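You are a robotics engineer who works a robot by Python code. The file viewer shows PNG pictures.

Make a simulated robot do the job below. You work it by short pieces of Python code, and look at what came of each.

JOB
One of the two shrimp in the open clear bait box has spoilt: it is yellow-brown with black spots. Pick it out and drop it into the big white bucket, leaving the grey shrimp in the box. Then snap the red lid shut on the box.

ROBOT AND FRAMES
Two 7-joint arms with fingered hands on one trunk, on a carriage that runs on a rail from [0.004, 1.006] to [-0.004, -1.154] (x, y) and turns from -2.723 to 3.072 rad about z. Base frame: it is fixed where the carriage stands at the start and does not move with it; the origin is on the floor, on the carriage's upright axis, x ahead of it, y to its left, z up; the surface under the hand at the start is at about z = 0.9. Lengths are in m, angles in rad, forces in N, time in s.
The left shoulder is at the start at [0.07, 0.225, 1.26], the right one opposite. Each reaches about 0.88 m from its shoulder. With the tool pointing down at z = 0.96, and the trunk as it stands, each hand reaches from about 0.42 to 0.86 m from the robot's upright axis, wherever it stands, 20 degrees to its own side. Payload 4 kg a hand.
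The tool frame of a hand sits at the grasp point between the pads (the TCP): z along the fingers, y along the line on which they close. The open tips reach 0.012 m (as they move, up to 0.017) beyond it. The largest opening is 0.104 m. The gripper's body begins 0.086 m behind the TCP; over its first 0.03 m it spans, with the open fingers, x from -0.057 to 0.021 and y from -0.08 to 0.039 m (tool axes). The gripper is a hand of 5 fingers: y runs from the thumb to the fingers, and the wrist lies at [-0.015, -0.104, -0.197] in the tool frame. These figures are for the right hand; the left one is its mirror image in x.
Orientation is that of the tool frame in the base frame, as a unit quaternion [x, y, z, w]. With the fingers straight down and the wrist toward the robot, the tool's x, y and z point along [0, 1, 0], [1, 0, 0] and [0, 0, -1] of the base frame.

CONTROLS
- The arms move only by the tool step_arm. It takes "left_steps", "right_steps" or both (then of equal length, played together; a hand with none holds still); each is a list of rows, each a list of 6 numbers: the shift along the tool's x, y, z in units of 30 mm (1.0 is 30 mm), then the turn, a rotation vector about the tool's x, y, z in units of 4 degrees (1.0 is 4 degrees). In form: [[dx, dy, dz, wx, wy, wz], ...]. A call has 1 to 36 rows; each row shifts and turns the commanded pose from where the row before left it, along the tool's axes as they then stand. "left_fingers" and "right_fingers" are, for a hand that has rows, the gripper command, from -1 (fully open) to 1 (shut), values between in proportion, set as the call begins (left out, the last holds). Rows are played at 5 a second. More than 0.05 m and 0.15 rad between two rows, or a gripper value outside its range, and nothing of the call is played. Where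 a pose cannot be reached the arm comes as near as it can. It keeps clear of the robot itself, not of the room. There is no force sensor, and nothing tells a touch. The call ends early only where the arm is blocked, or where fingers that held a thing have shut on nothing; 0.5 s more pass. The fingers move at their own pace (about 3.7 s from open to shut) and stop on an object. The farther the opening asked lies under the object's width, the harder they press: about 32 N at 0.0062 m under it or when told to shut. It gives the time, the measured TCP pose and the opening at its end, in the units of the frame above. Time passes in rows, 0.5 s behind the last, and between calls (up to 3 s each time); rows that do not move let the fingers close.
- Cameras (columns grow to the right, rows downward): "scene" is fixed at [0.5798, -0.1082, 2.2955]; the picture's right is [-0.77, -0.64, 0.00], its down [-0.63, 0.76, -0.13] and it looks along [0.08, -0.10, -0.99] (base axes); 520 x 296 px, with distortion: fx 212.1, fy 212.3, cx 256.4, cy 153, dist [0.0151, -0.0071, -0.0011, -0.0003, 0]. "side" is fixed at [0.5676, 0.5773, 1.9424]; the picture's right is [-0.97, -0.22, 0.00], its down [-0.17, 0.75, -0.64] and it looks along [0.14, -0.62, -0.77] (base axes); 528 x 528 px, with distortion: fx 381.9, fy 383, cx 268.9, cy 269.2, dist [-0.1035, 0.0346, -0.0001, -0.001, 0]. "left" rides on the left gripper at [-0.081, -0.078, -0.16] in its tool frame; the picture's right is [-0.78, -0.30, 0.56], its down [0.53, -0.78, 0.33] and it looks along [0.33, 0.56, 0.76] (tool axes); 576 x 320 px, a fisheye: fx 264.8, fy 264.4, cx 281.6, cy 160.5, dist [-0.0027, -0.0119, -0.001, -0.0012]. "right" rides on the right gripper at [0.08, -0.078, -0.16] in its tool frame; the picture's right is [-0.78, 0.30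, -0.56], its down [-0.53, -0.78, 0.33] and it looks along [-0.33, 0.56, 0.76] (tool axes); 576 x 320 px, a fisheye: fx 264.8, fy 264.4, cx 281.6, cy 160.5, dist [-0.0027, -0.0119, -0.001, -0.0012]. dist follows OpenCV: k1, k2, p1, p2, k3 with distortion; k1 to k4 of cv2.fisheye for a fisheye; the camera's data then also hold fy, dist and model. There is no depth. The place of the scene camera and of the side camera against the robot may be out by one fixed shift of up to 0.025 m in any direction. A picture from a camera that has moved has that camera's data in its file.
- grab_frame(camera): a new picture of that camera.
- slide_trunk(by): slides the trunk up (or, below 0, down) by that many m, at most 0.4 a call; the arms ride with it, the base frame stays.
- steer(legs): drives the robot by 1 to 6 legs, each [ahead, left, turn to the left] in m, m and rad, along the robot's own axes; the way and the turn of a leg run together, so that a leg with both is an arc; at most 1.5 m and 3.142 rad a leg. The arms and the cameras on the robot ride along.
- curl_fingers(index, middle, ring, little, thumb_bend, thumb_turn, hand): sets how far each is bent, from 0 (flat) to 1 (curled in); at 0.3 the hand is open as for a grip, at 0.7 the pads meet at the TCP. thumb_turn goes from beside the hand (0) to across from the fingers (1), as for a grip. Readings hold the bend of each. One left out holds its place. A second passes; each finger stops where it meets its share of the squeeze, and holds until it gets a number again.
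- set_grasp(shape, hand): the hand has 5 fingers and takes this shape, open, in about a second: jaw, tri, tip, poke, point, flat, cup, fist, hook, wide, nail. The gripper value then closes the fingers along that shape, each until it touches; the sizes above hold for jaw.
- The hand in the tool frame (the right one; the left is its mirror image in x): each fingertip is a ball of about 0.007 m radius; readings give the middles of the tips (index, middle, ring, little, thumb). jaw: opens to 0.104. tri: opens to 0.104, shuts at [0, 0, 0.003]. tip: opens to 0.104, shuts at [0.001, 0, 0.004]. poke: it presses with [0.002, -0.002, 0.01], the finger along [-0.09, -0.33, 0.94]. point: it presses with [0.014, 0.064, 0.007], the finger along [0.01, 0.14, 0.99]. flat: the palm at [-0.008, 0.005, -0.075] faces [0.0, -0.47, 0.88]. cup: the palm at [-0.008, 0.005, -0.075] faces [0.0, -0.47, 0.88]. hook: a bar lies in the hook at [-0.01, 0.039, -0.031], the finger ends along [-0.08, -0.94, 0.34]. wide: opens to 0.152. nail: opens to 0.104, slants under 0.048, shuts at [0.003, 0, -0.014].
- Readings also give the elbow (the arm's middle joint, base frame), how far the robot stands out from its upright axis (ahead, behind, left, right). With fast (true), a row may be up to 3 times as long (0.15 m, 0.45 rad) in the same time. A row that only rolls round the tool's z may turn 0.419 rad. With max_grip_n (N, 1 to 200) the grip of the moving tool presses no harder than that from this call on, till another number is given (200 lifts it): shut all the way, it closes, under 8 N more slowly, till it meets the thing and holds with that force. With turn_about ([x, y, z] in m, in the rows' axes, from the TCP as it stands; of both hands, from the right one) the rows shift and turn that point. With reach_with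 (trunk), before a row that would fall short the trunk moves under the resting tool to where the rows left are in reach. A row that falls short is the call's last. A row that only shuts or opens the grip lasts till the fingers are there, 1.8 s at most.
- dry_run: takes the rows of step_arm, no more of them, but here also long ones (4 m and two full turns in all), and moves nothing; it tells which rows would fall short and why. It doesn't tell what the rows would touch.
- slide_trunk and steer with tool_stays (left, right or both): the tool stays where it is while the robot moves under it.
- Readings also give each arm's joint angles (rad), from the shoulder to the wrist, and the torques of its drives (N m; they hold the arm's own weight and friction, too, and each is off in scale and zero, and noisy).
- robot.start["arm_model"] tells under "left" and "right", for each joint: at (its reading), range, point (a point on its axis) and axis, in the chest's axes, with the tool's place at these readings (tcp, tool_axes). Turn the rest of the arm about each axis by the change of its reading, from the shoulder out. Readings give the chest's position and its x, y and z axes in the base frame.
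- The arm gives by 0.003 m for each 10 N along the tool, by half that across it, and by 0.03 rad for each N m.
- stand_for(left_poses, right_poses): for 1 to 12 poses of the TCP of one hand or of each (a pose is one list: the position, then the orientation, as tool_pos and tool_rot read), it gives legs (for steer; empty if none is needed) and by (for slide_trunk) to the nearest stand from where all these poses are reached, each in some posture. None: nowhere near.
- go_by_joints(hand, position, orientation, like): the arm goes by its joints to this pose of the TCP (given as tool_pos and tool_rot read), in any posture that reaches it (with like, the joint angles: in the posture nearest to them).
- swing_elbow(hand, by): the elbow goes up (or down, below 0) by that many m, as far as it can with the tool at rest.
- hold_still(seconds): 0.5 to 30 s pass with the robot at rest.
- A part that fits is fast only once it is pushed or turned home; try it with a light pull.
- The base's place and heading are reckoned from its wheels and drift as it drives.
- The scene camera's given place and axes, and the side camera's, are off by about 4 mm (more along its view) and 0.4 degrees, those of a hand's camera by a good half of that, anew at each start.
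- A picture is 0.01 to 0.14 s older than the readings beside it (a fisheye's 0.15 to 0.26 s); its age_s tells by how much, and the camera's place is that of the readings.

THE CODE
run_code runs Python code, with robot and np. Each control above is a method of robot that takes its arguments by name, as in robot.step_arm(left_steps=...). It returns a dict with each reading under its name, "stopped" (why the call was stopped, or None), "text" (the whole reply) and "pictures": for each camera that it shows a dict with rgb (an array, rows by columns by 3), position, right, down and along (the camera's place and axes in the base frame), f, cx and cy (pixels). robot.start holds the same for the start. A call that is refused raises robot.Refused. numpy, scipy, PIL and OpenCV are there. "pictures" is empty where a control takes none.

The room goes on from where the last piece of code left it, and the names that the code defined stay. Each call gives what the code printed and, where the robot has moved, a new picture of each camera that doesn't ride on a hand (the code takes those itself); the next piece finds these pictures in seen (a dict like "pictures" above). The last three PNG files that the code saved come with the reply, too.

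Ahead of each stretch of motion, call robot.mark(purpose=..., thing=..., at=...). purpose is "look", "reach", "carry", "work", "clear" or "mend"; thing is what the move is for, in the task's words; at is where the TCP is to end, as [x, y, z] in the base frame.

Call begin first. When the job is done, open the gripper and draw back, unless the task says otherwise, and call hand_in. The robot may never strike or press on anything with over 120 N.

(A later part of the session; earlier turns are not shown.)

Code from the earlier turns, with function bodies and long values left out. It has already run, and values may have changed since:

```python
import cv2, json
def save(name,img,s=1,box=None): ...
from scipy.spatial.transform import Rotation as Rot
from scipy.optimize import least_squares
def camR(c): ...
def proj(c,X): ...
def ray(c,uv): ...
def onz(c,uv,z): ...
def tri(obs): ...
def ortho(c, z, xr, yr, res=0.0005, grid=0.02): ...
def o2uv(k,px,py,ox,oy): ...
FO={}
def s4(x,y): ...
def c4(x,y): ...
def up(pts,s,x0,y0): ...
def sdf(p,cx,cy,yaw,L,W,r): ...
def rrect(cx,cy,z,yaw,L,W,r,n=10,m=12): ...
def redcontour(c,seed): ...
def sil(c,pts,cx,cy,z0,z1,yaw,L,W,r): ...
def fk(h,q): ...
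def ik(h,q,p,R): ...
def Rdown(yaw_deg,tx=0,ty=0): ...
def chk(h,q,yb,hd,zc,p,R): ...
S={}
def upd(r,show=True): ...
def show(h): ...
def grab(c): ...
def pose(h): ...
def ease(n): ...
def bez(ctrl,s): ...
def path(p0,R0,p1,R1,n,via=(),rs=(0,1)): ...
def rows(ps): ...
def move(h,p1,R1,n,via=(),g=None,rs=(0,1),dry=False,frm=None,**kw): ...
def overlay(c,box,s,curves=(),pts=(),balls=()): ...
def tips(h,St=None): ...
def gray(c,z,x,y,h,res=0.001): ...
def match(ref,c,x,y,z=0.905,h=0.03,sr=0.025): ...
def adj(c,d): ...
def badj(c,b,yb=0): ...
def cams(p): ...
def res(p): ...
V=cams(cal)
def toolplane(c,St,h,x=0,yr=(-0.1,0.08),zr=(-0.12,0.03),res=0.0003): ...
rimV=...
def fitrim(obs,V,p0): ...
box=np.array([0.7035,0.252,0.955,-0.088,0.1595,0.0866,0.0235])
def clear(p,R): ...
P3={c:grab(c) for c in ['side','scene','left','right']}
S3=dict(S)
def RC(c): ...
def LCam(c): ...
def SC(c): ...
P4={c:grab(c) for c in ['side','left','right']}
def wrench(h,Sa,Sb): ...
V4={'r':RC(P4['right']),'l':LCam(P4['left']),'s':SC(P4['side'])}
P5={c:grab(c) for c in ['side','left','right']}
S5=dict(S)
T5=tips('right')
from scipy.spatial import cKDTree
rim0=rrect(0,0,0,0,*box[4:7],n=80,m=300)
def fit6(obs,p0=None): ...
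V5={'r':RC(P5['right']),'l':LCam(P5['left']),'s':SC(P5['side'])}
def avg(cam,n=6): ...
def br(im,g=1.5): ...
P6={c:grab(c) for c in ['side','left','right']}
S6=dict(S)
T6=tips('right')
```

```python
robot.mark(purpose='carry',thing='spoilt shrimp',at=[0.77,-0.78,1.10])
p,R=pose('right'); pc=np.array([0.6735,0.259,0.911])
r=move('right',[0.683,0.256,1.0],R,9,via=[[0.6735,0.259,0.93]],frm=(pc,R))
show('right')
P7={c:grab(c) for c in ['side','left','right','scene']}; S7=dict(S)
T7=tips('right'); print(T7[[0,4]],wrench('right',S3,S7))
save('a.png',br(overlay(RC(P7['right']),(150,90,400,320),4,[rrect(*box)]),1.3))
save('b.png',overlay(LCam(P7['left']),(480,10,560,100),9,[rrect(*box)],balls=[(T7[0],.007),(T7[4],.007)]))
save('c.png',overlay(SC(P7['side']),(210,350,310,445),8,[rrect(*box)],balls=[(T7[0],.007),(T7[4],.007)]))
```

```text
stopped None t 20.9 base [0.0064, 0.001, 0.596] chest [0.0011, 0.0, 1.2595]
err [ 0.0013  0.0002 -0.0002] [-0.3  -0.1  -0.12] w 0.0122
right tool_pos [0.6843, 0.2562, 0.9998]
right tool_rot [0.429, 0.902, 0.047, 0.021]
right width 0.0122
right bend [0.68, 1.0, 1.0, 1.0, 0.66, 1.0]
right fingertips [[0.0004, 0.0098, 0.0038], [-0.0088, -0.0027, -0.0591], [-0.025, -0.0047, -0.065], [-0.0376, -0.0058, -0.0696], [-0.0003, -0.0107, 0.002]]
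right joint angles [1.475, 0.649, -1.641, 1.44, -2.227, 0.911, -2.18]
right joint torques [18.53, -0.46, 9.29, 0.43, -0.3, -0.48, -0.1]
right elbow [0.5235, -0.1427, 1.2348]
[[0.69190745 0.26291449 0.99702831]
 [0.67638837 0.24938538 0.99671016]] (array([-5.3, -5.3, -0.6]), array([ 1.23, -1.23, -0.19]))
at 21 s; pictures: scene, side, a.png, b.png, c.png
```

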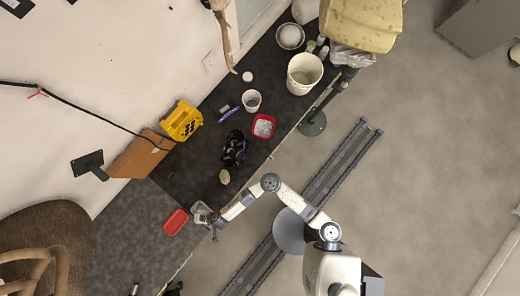

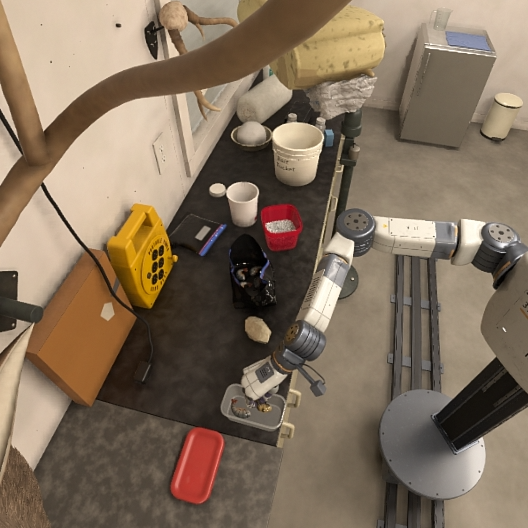

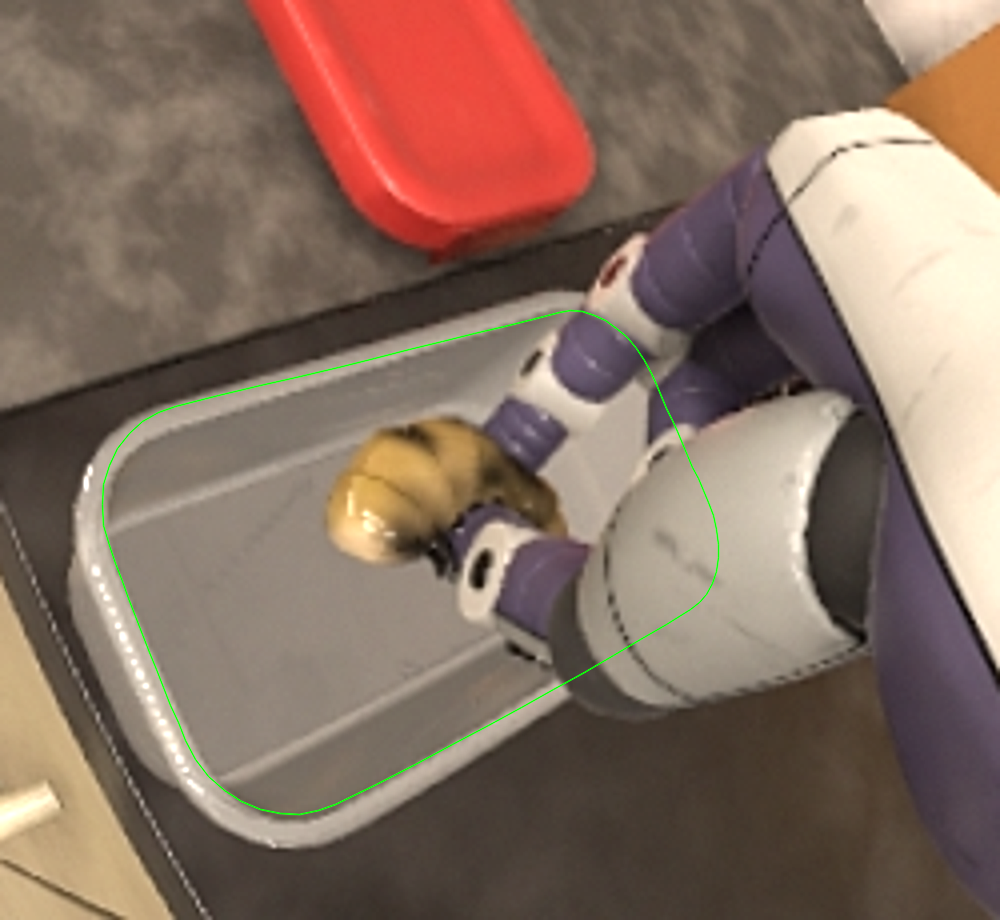

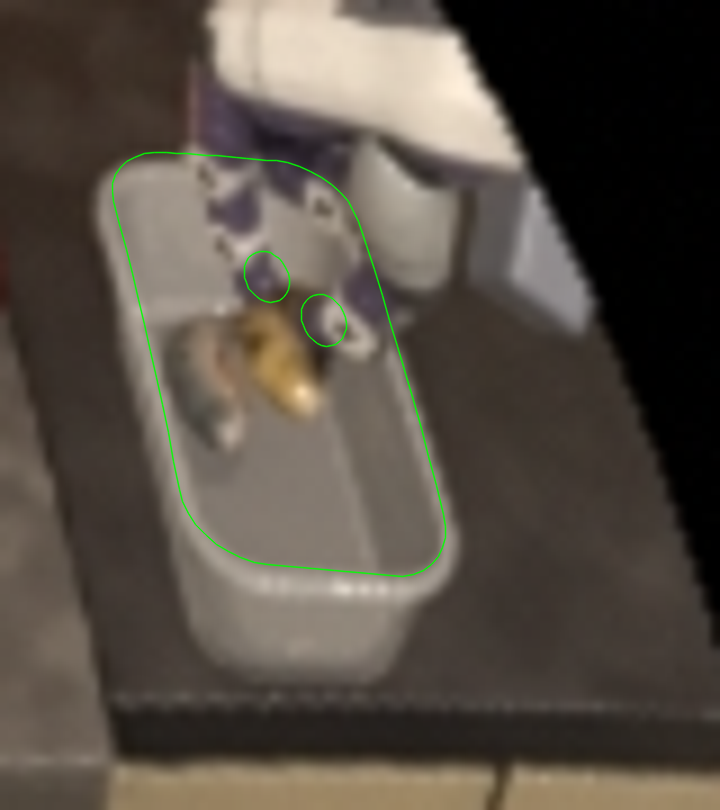

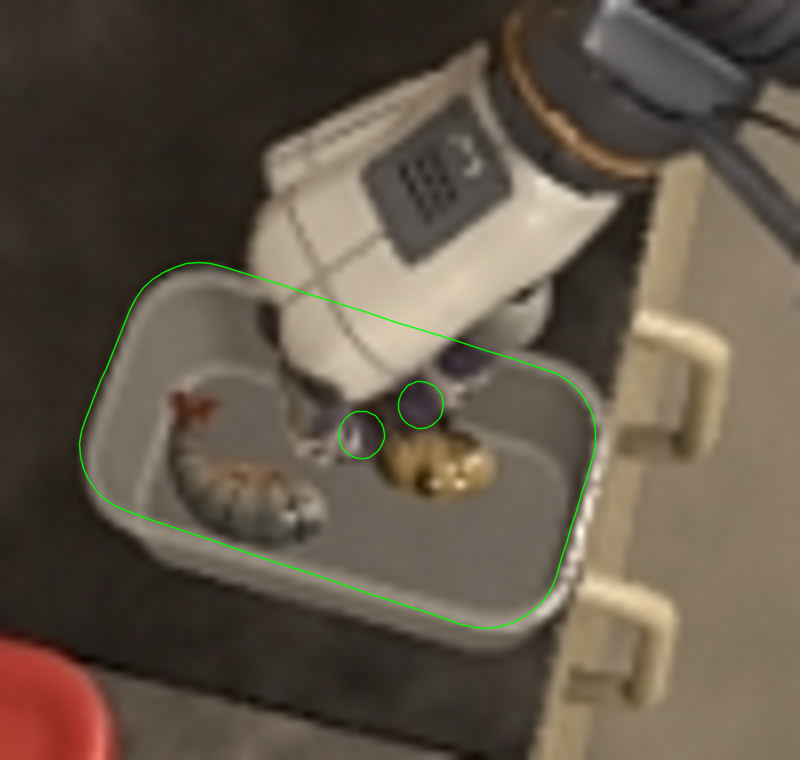

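```python
sd_=SC(P7['side']); sh=sd_['position']-P7['side']['position']; print(sh)
sc_=dict(P7['scene']); sc_['position']=sc_['position']+sh
known=[(tri([(V[k2],FO[n][k]) for k,k2 in (('left','l0'),('right','r0'),('side','side'))])[0],FO[n]['scene']) for n in FO]
f=least_squares(lambda d:np.r_[np.concatenate([proj(adj(sc_,d),X)[0]-u for X,u in known])/0.3,d/np.array([.006]*3+[.007]*3)],np.zeros(6)); print(f.x)
sc_=adj(sc_,f.x)
for n,a,b in [('bucket',s4(472,545),c4(662,275)),('cup',s4(251,769),c4(447,392)),('cap',s4(150,757),c4(431,305)),('antler',s4(162,440),c4(389,295)),('motorhandle',s4(770,300),c4(935,235)),('ragcorner',s4(787,313),c4(942,243)),('motorcornerL',s4(455,355),c4(722,135)),('motorcornerR',s4(812,100),c4(1040,130)),('bagtop',s4(262,937),c4(392,517))]:
    X,e=tri([(sd_,a),(sc_,b)]); print(n,X.round(3),e)
    if n=='bucket': B=X
circ=lambda c,z,r:[[c[0]+r*np.cos(t),c[1]+r*np.sin(t),z] for t in np.linspace(0,6.283,60)]
cv=[circ(B,B[2],0.102),circ(B,0.9,0.088)]
save('a.png',np.hstack([overlay(sd_,(255,100,355,200),5,cv),overlay(sc_,(260,20,360,120),5,cv),overlay(V['r0'],(320,220,420,320),5,cv)]))
q=S['right_joint angles']
chk('right',q,-0.34,0.15,1.26,[0.765,-0.77,1.16],Rdown(-25,-6))
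```

```text
[ 0.02246192  0.00026846 -0.01408018]
[ 0.004802    0.00585746  0.00048123 -0.00976486  0.00928428 -0.00411424]
bucket [ 0.781 -0.799  1.081] [array([0.7, 0.1]), array([-0.4, -0.3])]
cup [ 0.925 -0.471  1.025] [array([0.5, 0.1]), array([-0.3, -0.2])]
cap [ 1.077 -0.606  0.903] [array([0.7, 0.2]), array([-0.4, -0.3])]
antler [ 0.959 -0.415  1.37 ] [array([1.2, 0.4]), array([-0.7, -0.5])]
motorhandle [ 0.527 -0.916  1.314] [array([1.8, 0.1]), array([-1.1, -0.8])]
ragcorner [ 0.511 -0.925  1.3  ] [array([1.1, 0.1]), array([-0.7, -0.5])]
motorcornerL [ 0.826 -0.93   1.214] [array([1.7, 0.3]), array([-1. , -0.8])]
motorcornerR [ 0.524 -0.932  1.484] [array([1.8, 0.1]), array([-1.3, -0.8])]
bagtop [ 0.861 -0.268  1.023] [array([-0.1, -0. ]), array([0.1, 0. ])]
right [0.765, -0.77, 1.16] q [ 1.73  1.01 -1.56  1.14 -2.06  1.17 -2.37] e 0.0001 elbow [ 0.34 -0.8   1.29] wrist [ 0.65 -0.73  1.35]
at 21 s; pictures: a.png
```

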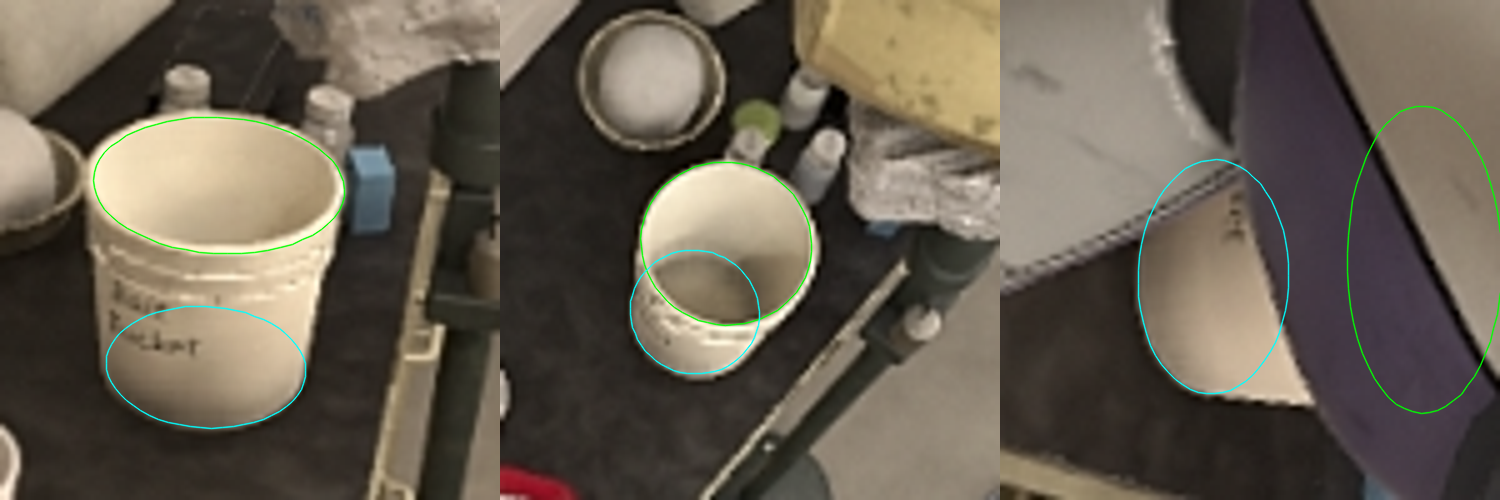

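```python
move('right',[0.79,0.02,1.17],Rdown(5,-3),14,via=[[0.70,0.22,1.15]],dry=True)
r=move('right',[0.79,0.02,1.17],Rdown(5,-3),14,via=[[0.70,0.22,1.15]])
def steer_to(y,hd,**kw):
    _,y0,h0=S['robot x, y, heading']; d=y-y0
    return upd(robot.steer(legs=[[float(d*np.sin(h0+0.0037)),float(d*np.cos(h0+0.0037)),float(hd-h0)]],**kw))
if r['stopped'] is None and S['right_width']>0.007:
    r=steer_to(-0.35,0.15)
show('right')
P8={c:grab(c) for c in ['side','left','right','scene']}; S8=dict(S)
save('a.png',overlay(RC(P8['right']),(0,0,576,320),2,cv))
save('b.png',overlay(LCam(P8['left']),(0,0,576,320),2,[rrect(*box)]))
```

```text
every row is in reach
right fingertips at the last pose, as now bent (base frame): [[0.799, 0.021, 1.167], [0.785, 0.011, 1.229], [0.783, -0.007, 1.235], [0.783, -0.019, 1.239], [0.778, 0.018, 1.167]]
stopped None t 24.1 base [0.0064, 0.001, 0.596] chest [0.0012, -0.0002, 1.259]
err [ 0.0008 -0.0008  0.0001] [0.03 0.08 0.03] w 0.0121
stopped None t 27.1 base [-0.0, -0.3435, 0.164] chest [-0.0023, -0.3412, 1.2591]
right tool_pos [0.7225, -0.6566, 1.1719]
right tool_rot [0.818, 0.574, 0.015, 0.021]
right width 0.0121
right bend [0.68, 1.0, 1.0, 1.0, 0.66, 1.0]
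right fingertips [[0.0004, 0.0098, 0.0038], [-0.0088, -0.0027, -0.0591], [-0.025, -0.0047, -0.065], [-0.0376, -0.0058, -0.0696], [-0.0003, -0.0107, 0.002]]
right joint angles [1.777, 1.014, -1.567, 1.445, -2.049, 1.346, -2.18]
right joint torques [15.51, -2.98, 9.28, 0.55, -0.55, -0.44, -0.07]
right elbow [0.3378, -0.7973, 1.2999]
at 27 s; pictures: scene, side, a.png, b.png
```

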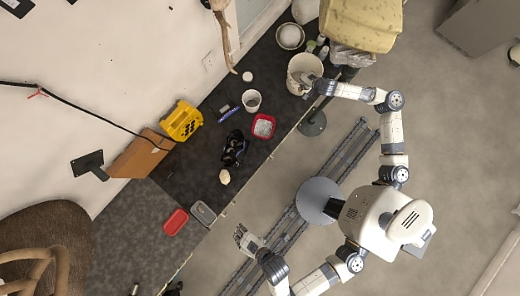

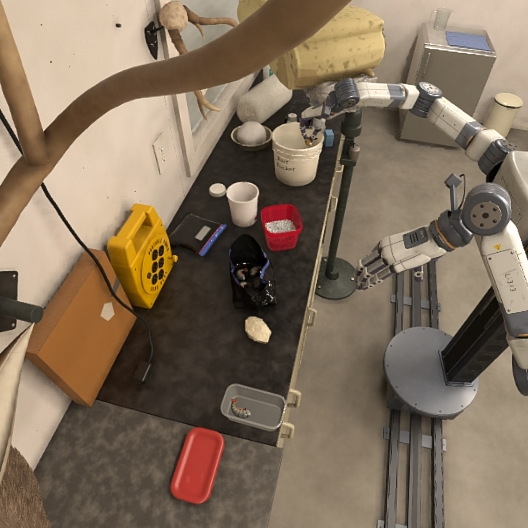

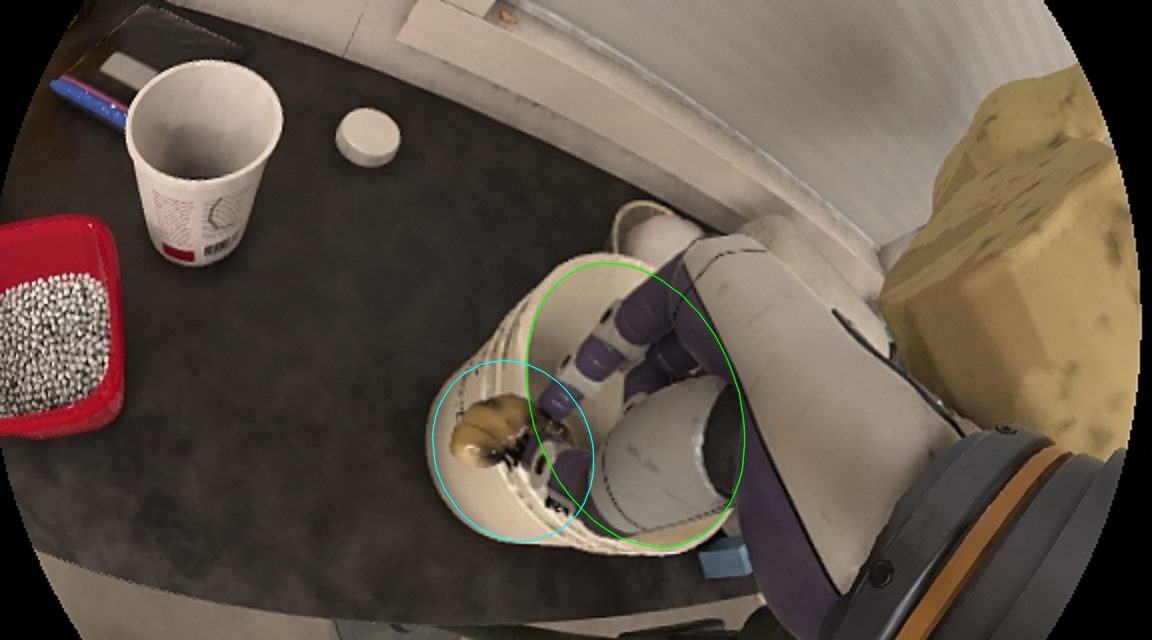

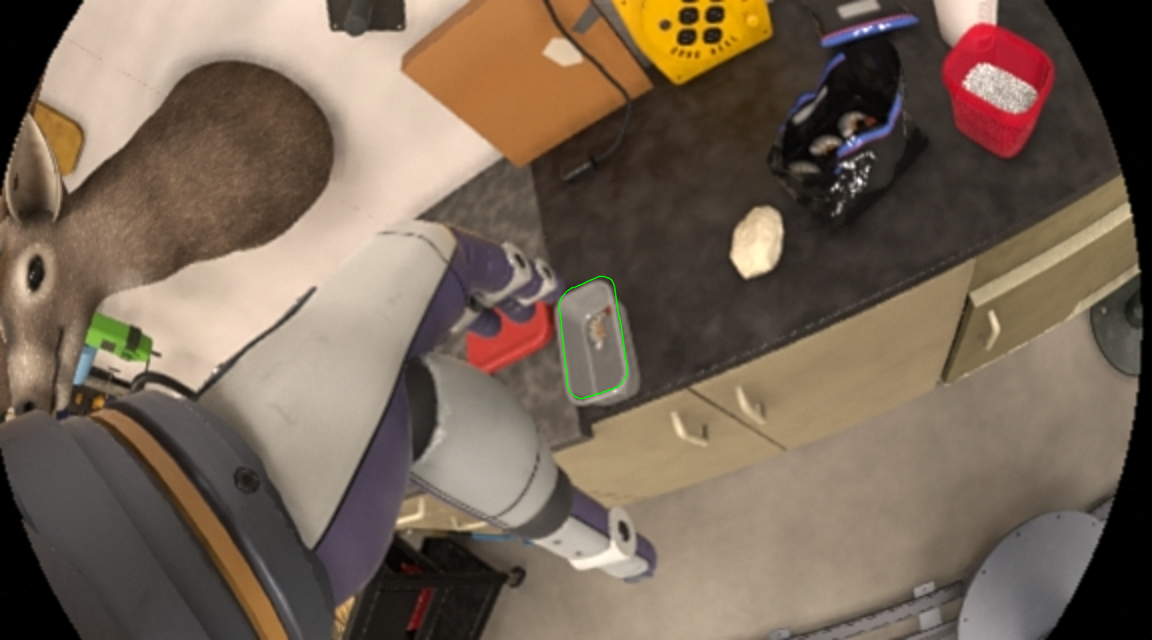

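```python
print('eye',tri([(V['l0'],(7.5,126)),(LCam(P8['left']),(17.5,136))]))
print('throat',tri([(V['l0'],(52,154)),(LCam(P8['left']),(50,149))]))
move('right',[0.772,-0.79,1.08],Rdown(-30,-5),9,via=[[0.765,-0.78,1.17]],dry=True)
r=move('right',[0.772,-0.79,1.08],Rdown(-30,-5),9,via=[[0.765,-0.78,1.17]])
show('right')
P9={c:grab(c) for c in ['side','right','scene']}
save('a.png',overlay(RC(P9['right']),(0,0,576,320),2,cv))
save('b.png',np.hstack([overlay(P9['side'],(255,70,385,200),4),overlay(P9['scene'],(260,10,390,140),4)]))
```

```text
eye (array([0.72157752, 0.61863556, 1.57108935]), [array([0.6, 0.1]), array([-0.4, -0. ])])
throat (array([0.77423559, 0.70592384, 1.46870981]), [array([1.3, 0.7]), array([-0.9, -0.5])])
every row is in reach
right fingertips at the last pose, as now bent (base frame): [[0.781, -0.795, 1.076], [0.761, -0.794, 1.137], [0.75, -0.807, 1.142], [0.743, -0.817, 1.147], [0.762, -0.786, 1.075]]
stopped None t 29.4 base [-0.0, -0.3435, 0.164] chest [-0.0021, -0.3423, 1.2581]
err [-0.0027 -0.0027 -0.0023] [-0.21 -0.15 -0.05] w 0.0121
right tool_pos [0.7693, -0.7927, 1.0777]
right tool_rot [0.865, 0.499, 0.022, 0.04]
right width 0.0121
right bend [0.68, 1.0, 1.0, 1.0, 0.66, 1.0]
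right fingertips [[0.0004, 0.0098, 0.0038], [-0.0088, -0.0027, -0.0591], [-0.025, -0.0047, -0.065], [-0.0376, -0.0058, -0.0696], [-0.0003, -0.0107, 0.002]]
right joint angles [1.592, 1.026, -1.59, 1.091, -2.115, 1.061, -2.243]
right joint torques [15.74, -0.7, 8.36, 0.94, -0.46, -0.51, -0.05]
right elbow [0.3424, -0.7995, 1.2607]
at 30 s; pictures: scene, side, a.png, b.png
```

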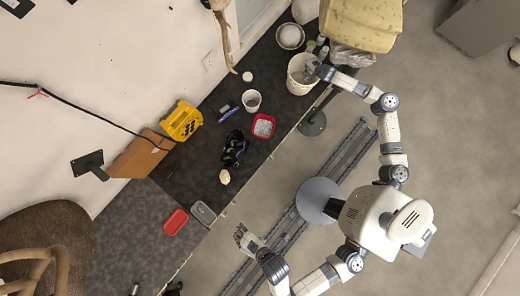

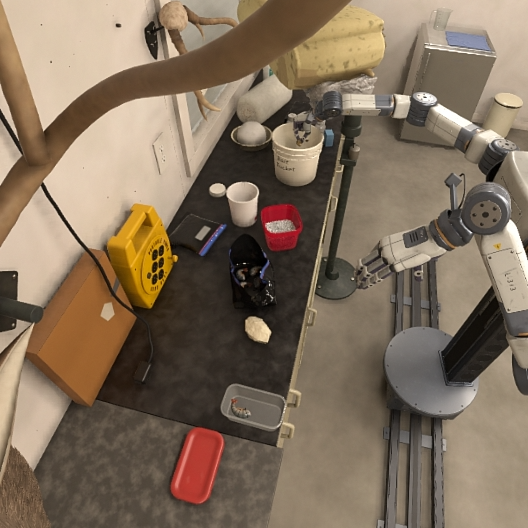

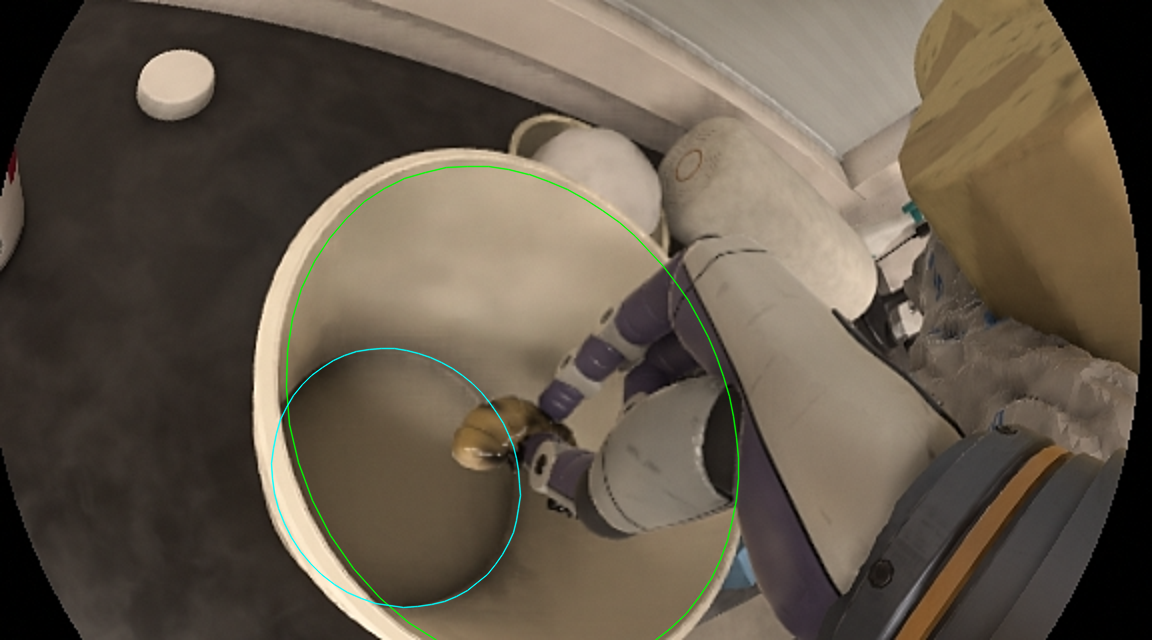

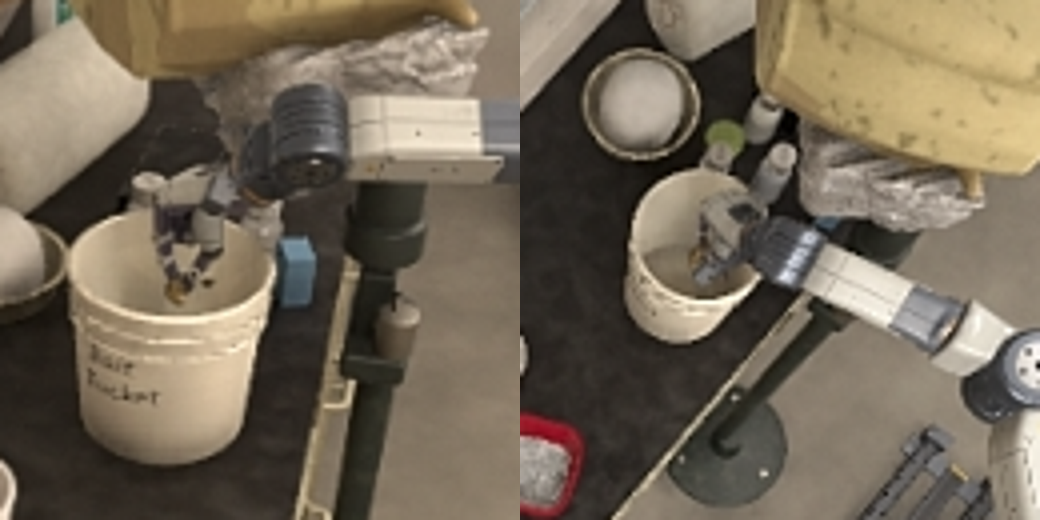

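```python
robot.mark(purpose='clear',thing='spoilt shrimp',at=[0.77,-0.79,1.08])
r=upd(robot.step_arm(right_steps=[[0]*6],right_fingers=-0.1))
show('right')
P10={c:grab(c) for c in ['right']}
save('a.png',overlay(RC(P10['right']),(0,0,576,320),2))
```

```text
stopped None t 30.9 base [-0.0, -0.3435, 0.164] chest [-0.002, -0.3422, 1.2581]
right tool_pos [0.7691, -0.7923, 1.0777]
right tool_rot [0.865, 0.499, 0.022, 0.039]
right width 0.0597
right bend [0.47, 0.93, 0.95, 0.97, 0.46, 1.0]
right fingertips [[0.0, 0.0355, 0.0039], [-0.0091, -0.0051, -0.0472], [-0.0248, -0.0069, -0.0544], [-0.0364, -0.0086, -0.063], [0.0, -0.0364, 0.0027]]
right joint angles [1.592, 1.026, -1.59, 1.093, -2.117, 1.061, -2.239]
right joint torques [16.2, -0.8, 8.14, 0.45, -0.41, -0.55, -0.09]
right elbow [0.3424, -0.7995, 1.2607]
at 31 s; pictures: scene, side, a.png
```

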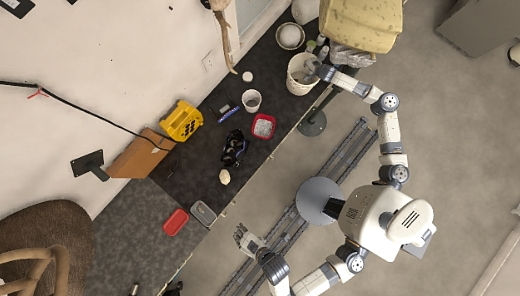

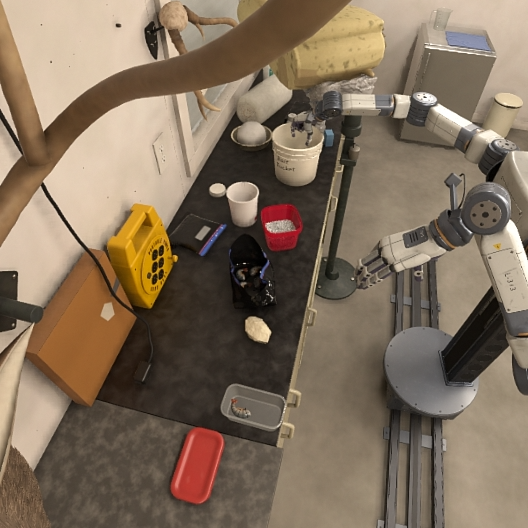

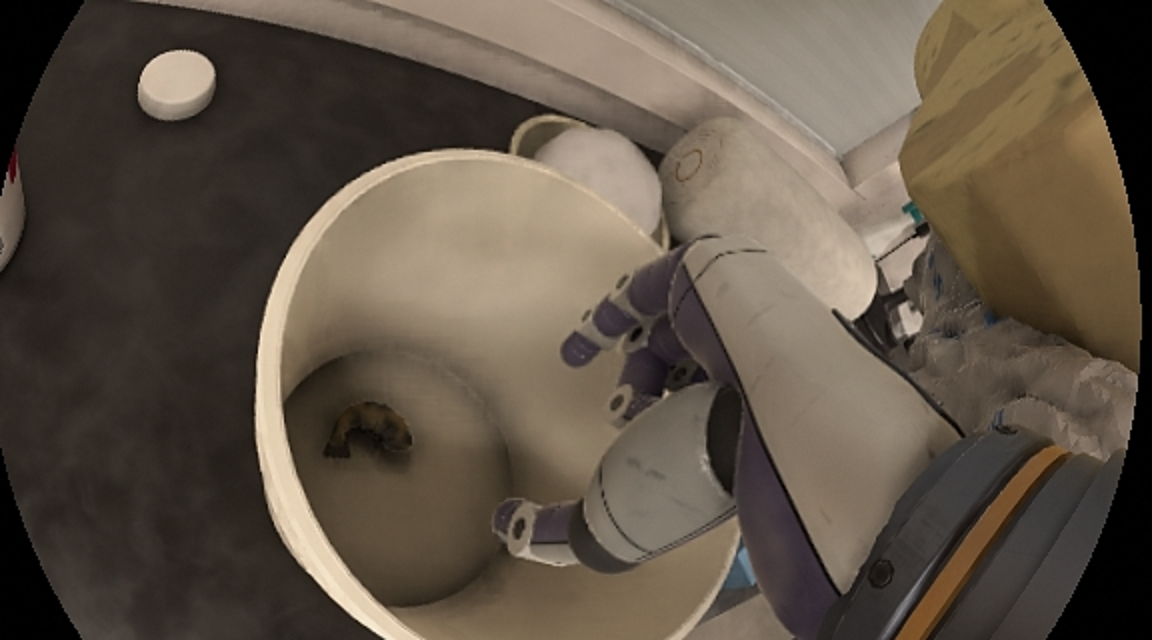

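```python
tgt=[0.56,-0.33,1.17]
robot.mark(purpose='clear',thing='big white bucket',at=tgt)
move('right',tgt,Rdown(25),17,via=[[0.76,-0.78,1.27],[0.66,-0.62,1.19]],dry=True)
ps=path(*pose('right'),np.array(tgt),Rdown(25),17,[[0.76,-0.78,1.27],[0.66,-0.62,1.19]]); print(np.array([p for p,_ in ps]).round(3)[:8], np.abs(np.linalg.norm(np.array(rows(ps))[:,:3],axis=1)).max()*0.03)
r=move('right',tgt,Rdown(25),18,via=[[0.76,-0.78,1.27],[0.66,-0.62,1.19]])
if r['stopped'] is None:
    robot.mark(purpose='reach',thing='red lid',at=[0.805,0.41,0.915])
    r=steer_to(0.10,-0.3)
show('left');show('right')
P11={c:grab(c) for c in ['side','left','right','scene']}; S11=dict(S)
save('a.png',overlay(RC(P11['right']),(0,0,576,320),2,[rrect(*box)]))
save('b.png',overlay(LCam(P11['left']),(0,0,576,320),2,[rrect(*box)]))
```

```text
every row is in reach
right fingertips at the last pose, as now bent (base frame): [[0.595, -0.314, 1.168], [0.563, -0.339, 1.219], [0.567, -0.355, 1.227], [0.571, -0.365, 1.234], [0.529, -0.345, 1.169]]
[[ 0.769 -0.792  1.078]
 [ 0.768 -0.791  1.093]
 [ 0.766 -0.788  1.112]
 [ 0.762 -0.782  1.134]
 [ 0.757 -0.773  1.155]
 [ 0.748 -0.759  1.173]
 [ 0.737 -0.739  1.188]
 [ 0.724 -0.714  1.198]] 0.05054055231673366
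stopped None t 35.0 base [-0.0, -0.3435, 0.164] chest [-0.0021, -0.3415, 1.2591]
err [0.0012 0.0019 0.0006] [-0.32 -0.07  0.07] w 0.0599
stopped None t 37.5 base [-0.0005, 0.0757, -0.304] chest [-0.0002, 0.0792, 1.26]
left tool_pos [0.5977, 0.246, 1.3438]
left tool_rot [0.805, 0.593, -0.001, 0.001]
left width 0.1036
left bend [0.3, 0.3, 0.3, 0.3, 0.3, 0.97]
left fingertips [[-0.0062, 0.058, 0.0027], [0.011, 0.0591, 0.0044], [0.0272, 0.0599, 0.0002], [0.043, 0.0568, -0.0193], [-0.0002, -0.0595, 0.0022]]
left joint angles [1.819, 1.037, -0.986, 1.709, 1.401, -1.829, 0.593]
left joint torques [10.9, -4.46, 6.31, -0.69, -0.23, 0.67, 0.03]
left elbow [0.3902, 0.491, 1.317]
right tool_pos [0.5091, -0.1645, 1.1713]
right tool_rot [0.718, 0.697, -0.001, 0.001]
right width 0.0599
right bend [0.47, 0.93, 0.95, 0.96, 0.46, 1.0]
right fingertips [[0.0, 0.0355, 0.0039], [-0.0091, -0.0051, -0.0472], [-0.0248, -0.0069, -0.0544], [-0.0364, -0.0086, -0.063], [0.0, -0.0364, 0.0027]]
right joint angles [1.785, 0.661, -1.503, 1.895, -1.887, 1.344, -2.133]
right joint torques [16.05, -0.94, 9.11, -1.17, -0.47, -0.37, -0.05]
right elbow [0.2039, -0.4256, 1.3217]
at 38 s; pictures: scene, side, a.png, b.png
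```

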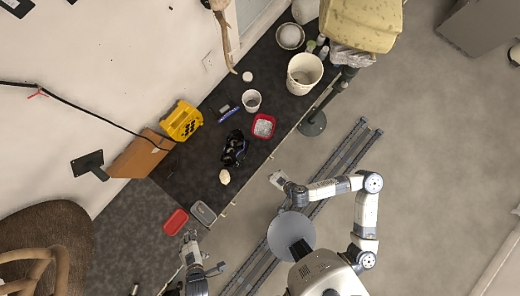

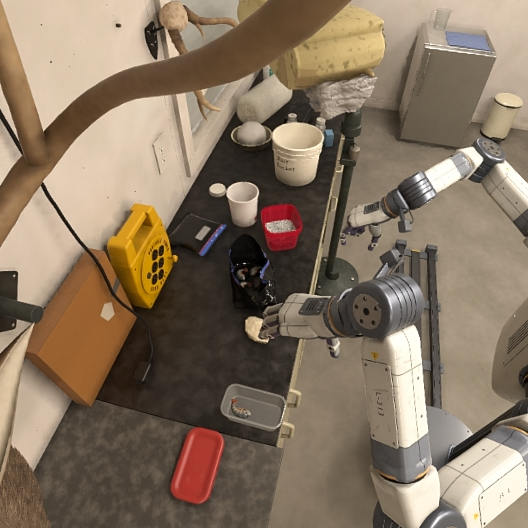

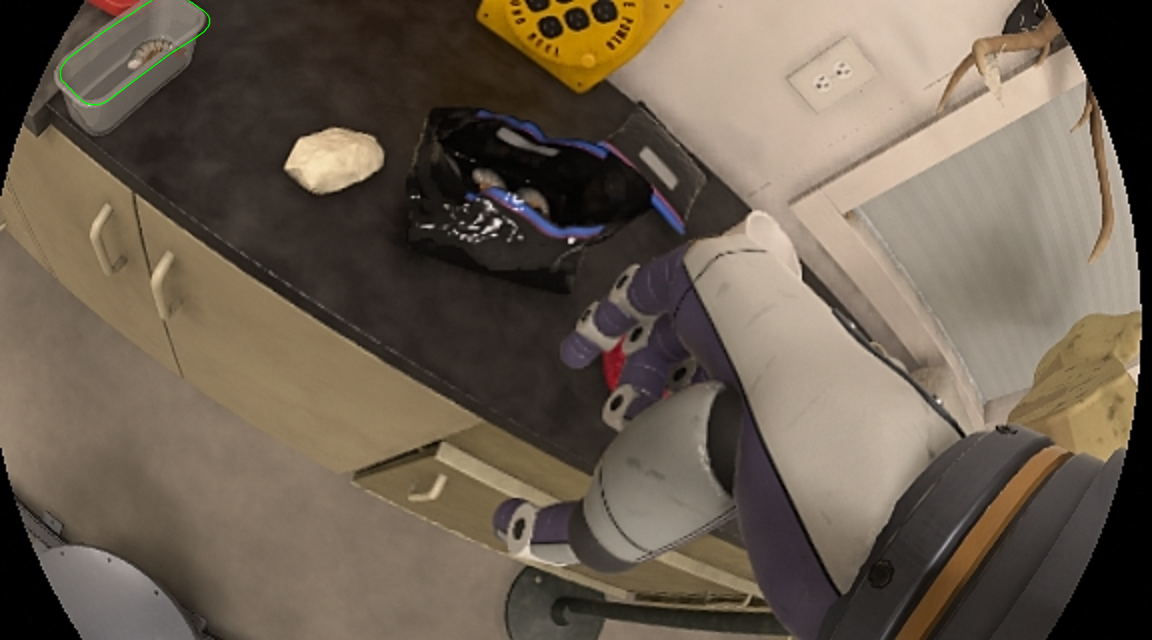

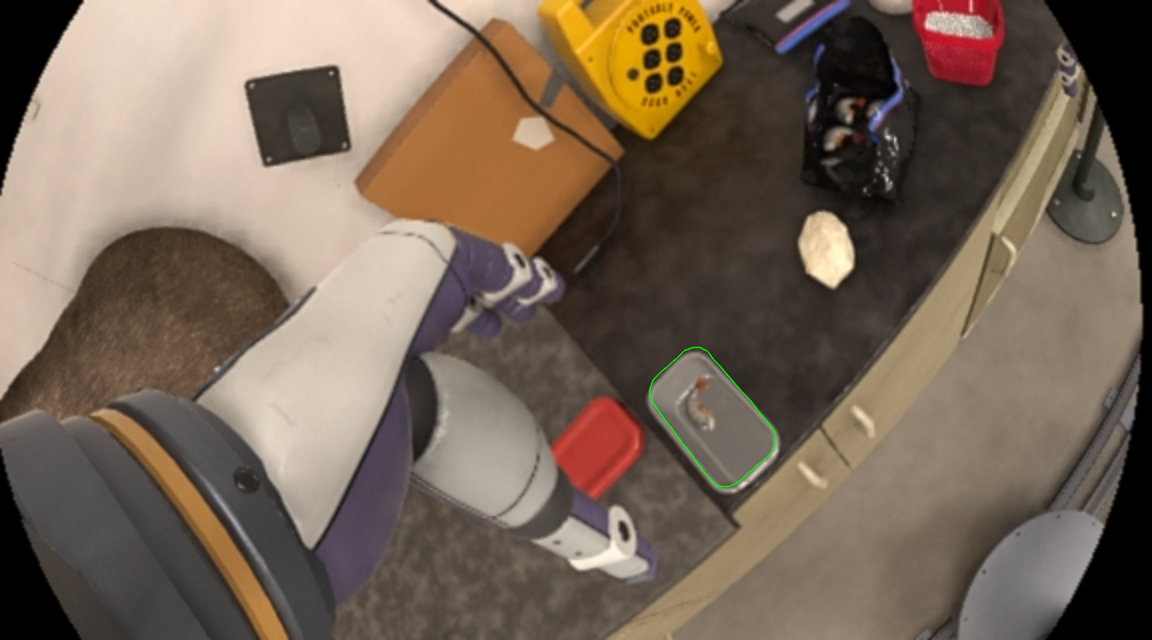

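```python
def redcontour2(c,seed,s=4):
    im=c['rgb'].astype(np.float32)
    m=cv2.resize((im[...,0]-1.25*im[...,1]),None,fx=s,fy=s,interpolation=cv2.INTER_CUBIC)
    mx=cv2.dilate(m,cv2.getStructuringElement(cv2.MORPH_ELLIPSE,(4*s+1,4*s+1)))
    mask=((m>0.5*mx-2)&(m>22)).astype(np.uint8)
    cs,_=cv2.findContours(mask,cv2.RETR_EXTERNAL,cv2.CHAIN_APPROX_NONE)
    out=[]
    for k in cs:
        if cv2.contourArea(k)<40*s*s: continue
        u=(k[:,0]+.5)/s-.5
        if np.linalg.norm(onz(c,u.mean(0),seed[2])-seed)<0.11: out.append(u)
    return np.concatenate(out)
LV=dict(V); LV['r3']=RC(P3['right']); LV['r7']=RC(P7['right']); LV['r4']=RC(P4['right'])
LC={}
for k,c in LV.items():
    u=redcontour2(c,np.array([0.805,0.415,0.91])); u=u[::max(1,len(u)//80)]
    LC[k]=np.array([ray(c,x) for x in u])
def res(p):
    return np.concatenate([sil(LV[k],v,p[0],p[1],p[7],p[2],*p[3:7]) for k,v in LC.items()])
f=least_squares(res,[0.805,0.415,0.915,1.57,0.168,0.097,0.028,0.9],loss='cauchy',f_scale=0.001); print(f.x.round(4),np.median(abs(f.fun)))
lid=f.x
def lidcurves(l): return [rrect(*l[:7]),rrect(l[0],l[1],l[7],*l[3:7])]
save('a.png',br(np.hstack([overlay(LV['r7'],(180,40,320,170),4.5,lidcurves(lid)),overlay(LV['r4'],(225,10,365,140),4.5,lidcurves(lid))]),1.2))
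save('b.png',br(np.hstack([overlay(LV['r7'],(180,40,320,170),4.5),overlay(LV['r4'],(225,10,365,140),4.5)]),1.2))
save('c.png',np.hstack([overlay(LV['l1'],(415,10,490,70),8,lidcurves(lid)),overlay(LCam(P11['left']),(260,195,335,255),8,lidcurves(lid))]))
```

```text
[0.8005 0.4126 0.9151 1.607  0.1706 0.0982 0.0339 0.9016] 0.000994690696498237
at 38 s; pictures: a.png, b.png, c.png
```

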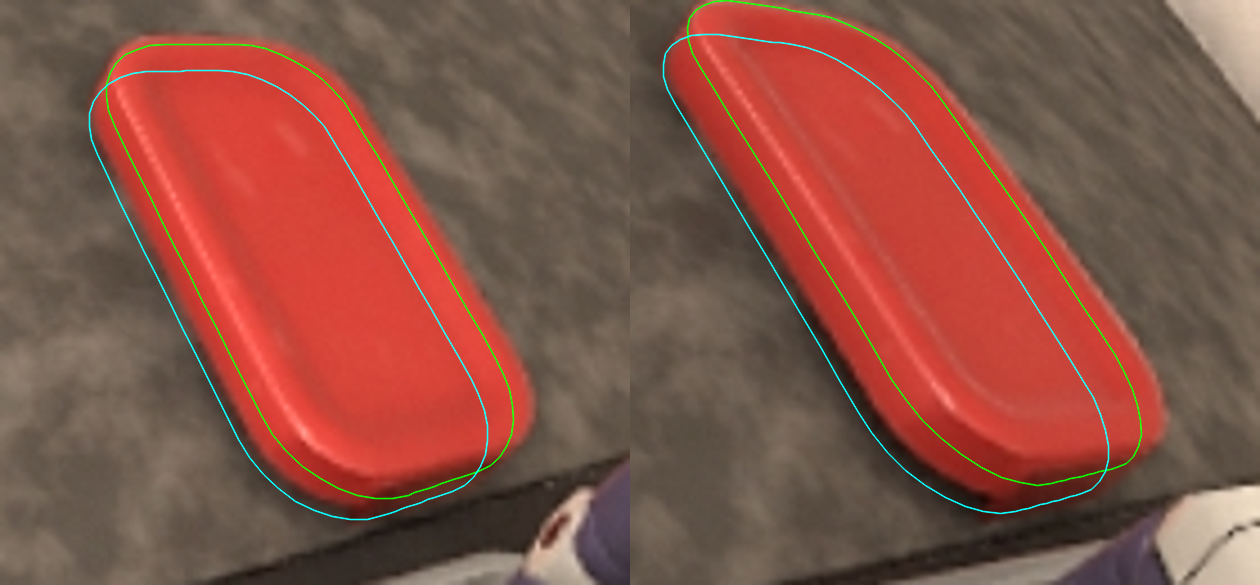

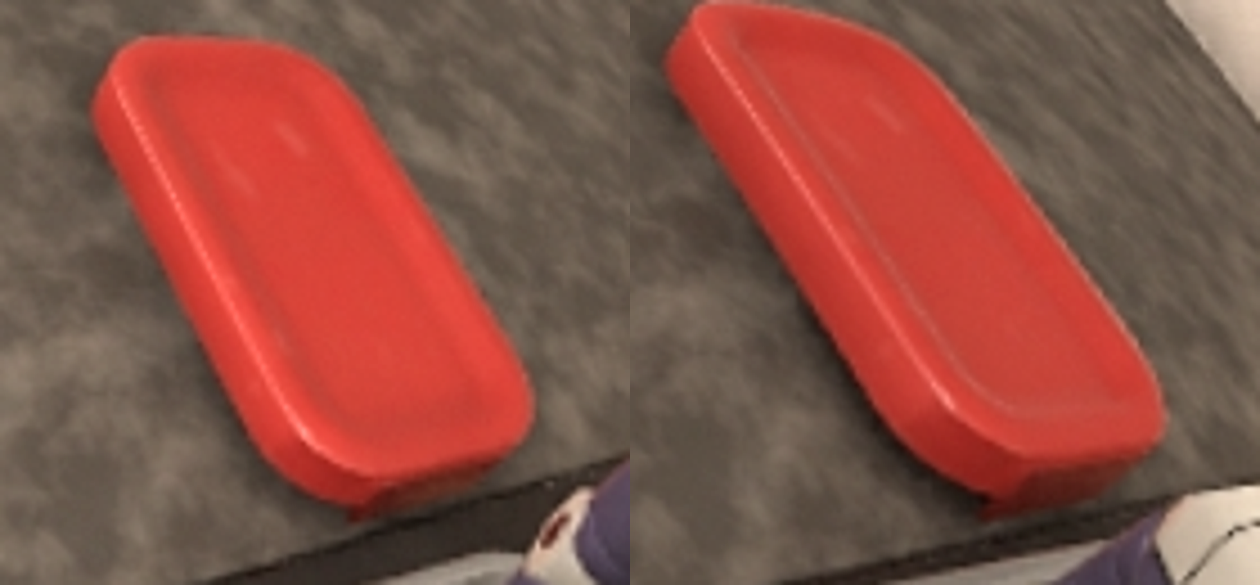

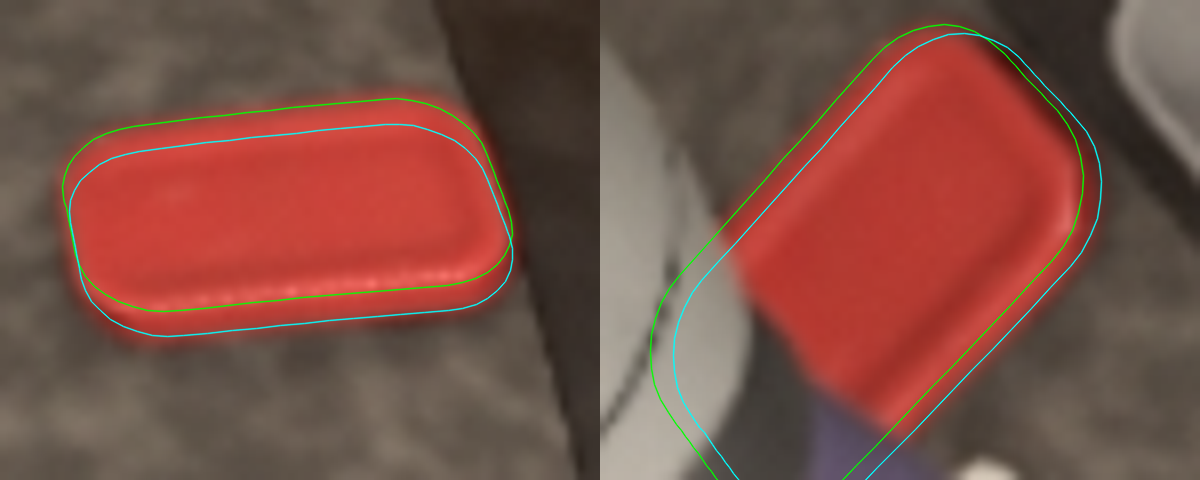

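```python
move('left',[0.785,0.405,1.04],Rdown(1),15,via=[[0.73,0.37,1.2]],dry=True)
ps=path(*pose('left'),np.array([0.805,0.412,0.915]),Rdown(1),12,[[0.76,0.39,1.1]])
ps+=path(*ps[-1],np.array([0.698,0.254,0.96]),Rdown(-93),14,[[0.8,0.41,1.05],[0.7,0.254,1.05]])[1:]
print(robot.dry_run(left_steps=rows(ps))['text'])
r=upd(robot.set_grasp(shape='wide',hand='left')); show('left')
r=move('left',[0.785,0.405,1.04],Rdown(1),15,via=[[0.73,0.37,1.2]],g=-0.62)
show('left')
P12={c:avg(c,3) for c in ['side','left','right','scene']}; S12=dict(S)
T12=tips('left')
save('a.png',overlay(LCam(P12['left']),(150,60,576,320),3,[rrect(*box)]+lidcurves(lid),balls=[(t,.007) for t in T12]))
save('b.png',overlay(SC(P12['side']),(140,370,300,520),6,[rrect(*box)]+lidcurves(lid),balls=[(t,.007) for t in T12]))
```

```text
every row is in reach
left fingertips at the last pose, as now bent (base frame): [[0.843, 0.398, 1.037], [0.844, 0.415, 1.036], [0.844, 0.432, 1.04], [0.841, 0.447, 1.059], [0.726, 0.402, 1.038]]
every row is in reach
left fingertips at the last pose, as now bent (base frame): [[0.689, 0.195, 0.957], [0.706, 0.193, 0.956], [0.722, 0.191, 0.96], [0.738, 0.193, 0.979], [0.701, 0.311, 0.958]]
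stopped None t 38.4 base [-0.0002, 0.0758, -0.302] chest [-0.0008, 0.0769, 1.2596]
left tool_pos [0.5975, 0.2443, 1.3435]
left tool_rot [0.806, 0.592, 0.0, 0.0]
left width 0.1476
left bend [0.15, 0.18, 0.14, 0.05, 0.0, 1.0]
left fingertips [[-0.0061, 0.0821, -0.0134], [0.0116, 0.0806, -0.0109], [0.0282, 0.0821, -0.0147], [0.0442, 0.073, -0.0332], [0.0001, -0.0826, -0.0147]]
left joint angles [1.819, 1.037, -0.986, 1.709, 1.401, -1.829, 0.593]
left joint torques [11.46, -4.62, 6.11, -1.07, -0.38, 0.58, 0.02]
left elbow [0.3902, 0.491, 1.317]
stopped None t 42.3 base [-0.0002, 0.0759, -0.302] chest [0.0021, 0.0775, 1.2604]
err [-0.0002  0.0006  0.0009] [-0.24 -0.08 -0.11] w 0.122
left tool_pos [0.7848, 0.4056, 1.0409]
left tool_rot [0.702, 0.713, -0.001, 0.002]
left width 0.122
left bend [0.25, 0.25, 0.24, 0.18, 0.0, 0.99]
left fingertips [[-0.0056, 0.0678, -0.0037], [0.0113, 0.0691, -0.0015], [0.0274, 0.0692, -0.0051], [0.0432, 0.0659, -0.0247], [-0.0005, -0.0693, -0.0045]]
left joint angles [1.25, 1.127, -1.145, 1.213, 1.147, -1.045, 0.428]
left joint torques [13.57, 3.57, 7.66, 1.38, -0.16, 0.61, 0.03]
left elbow [0.3742, 0.5124, 1.2158]
at 42 s; pictures: scene, side, a.png, b.png
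```

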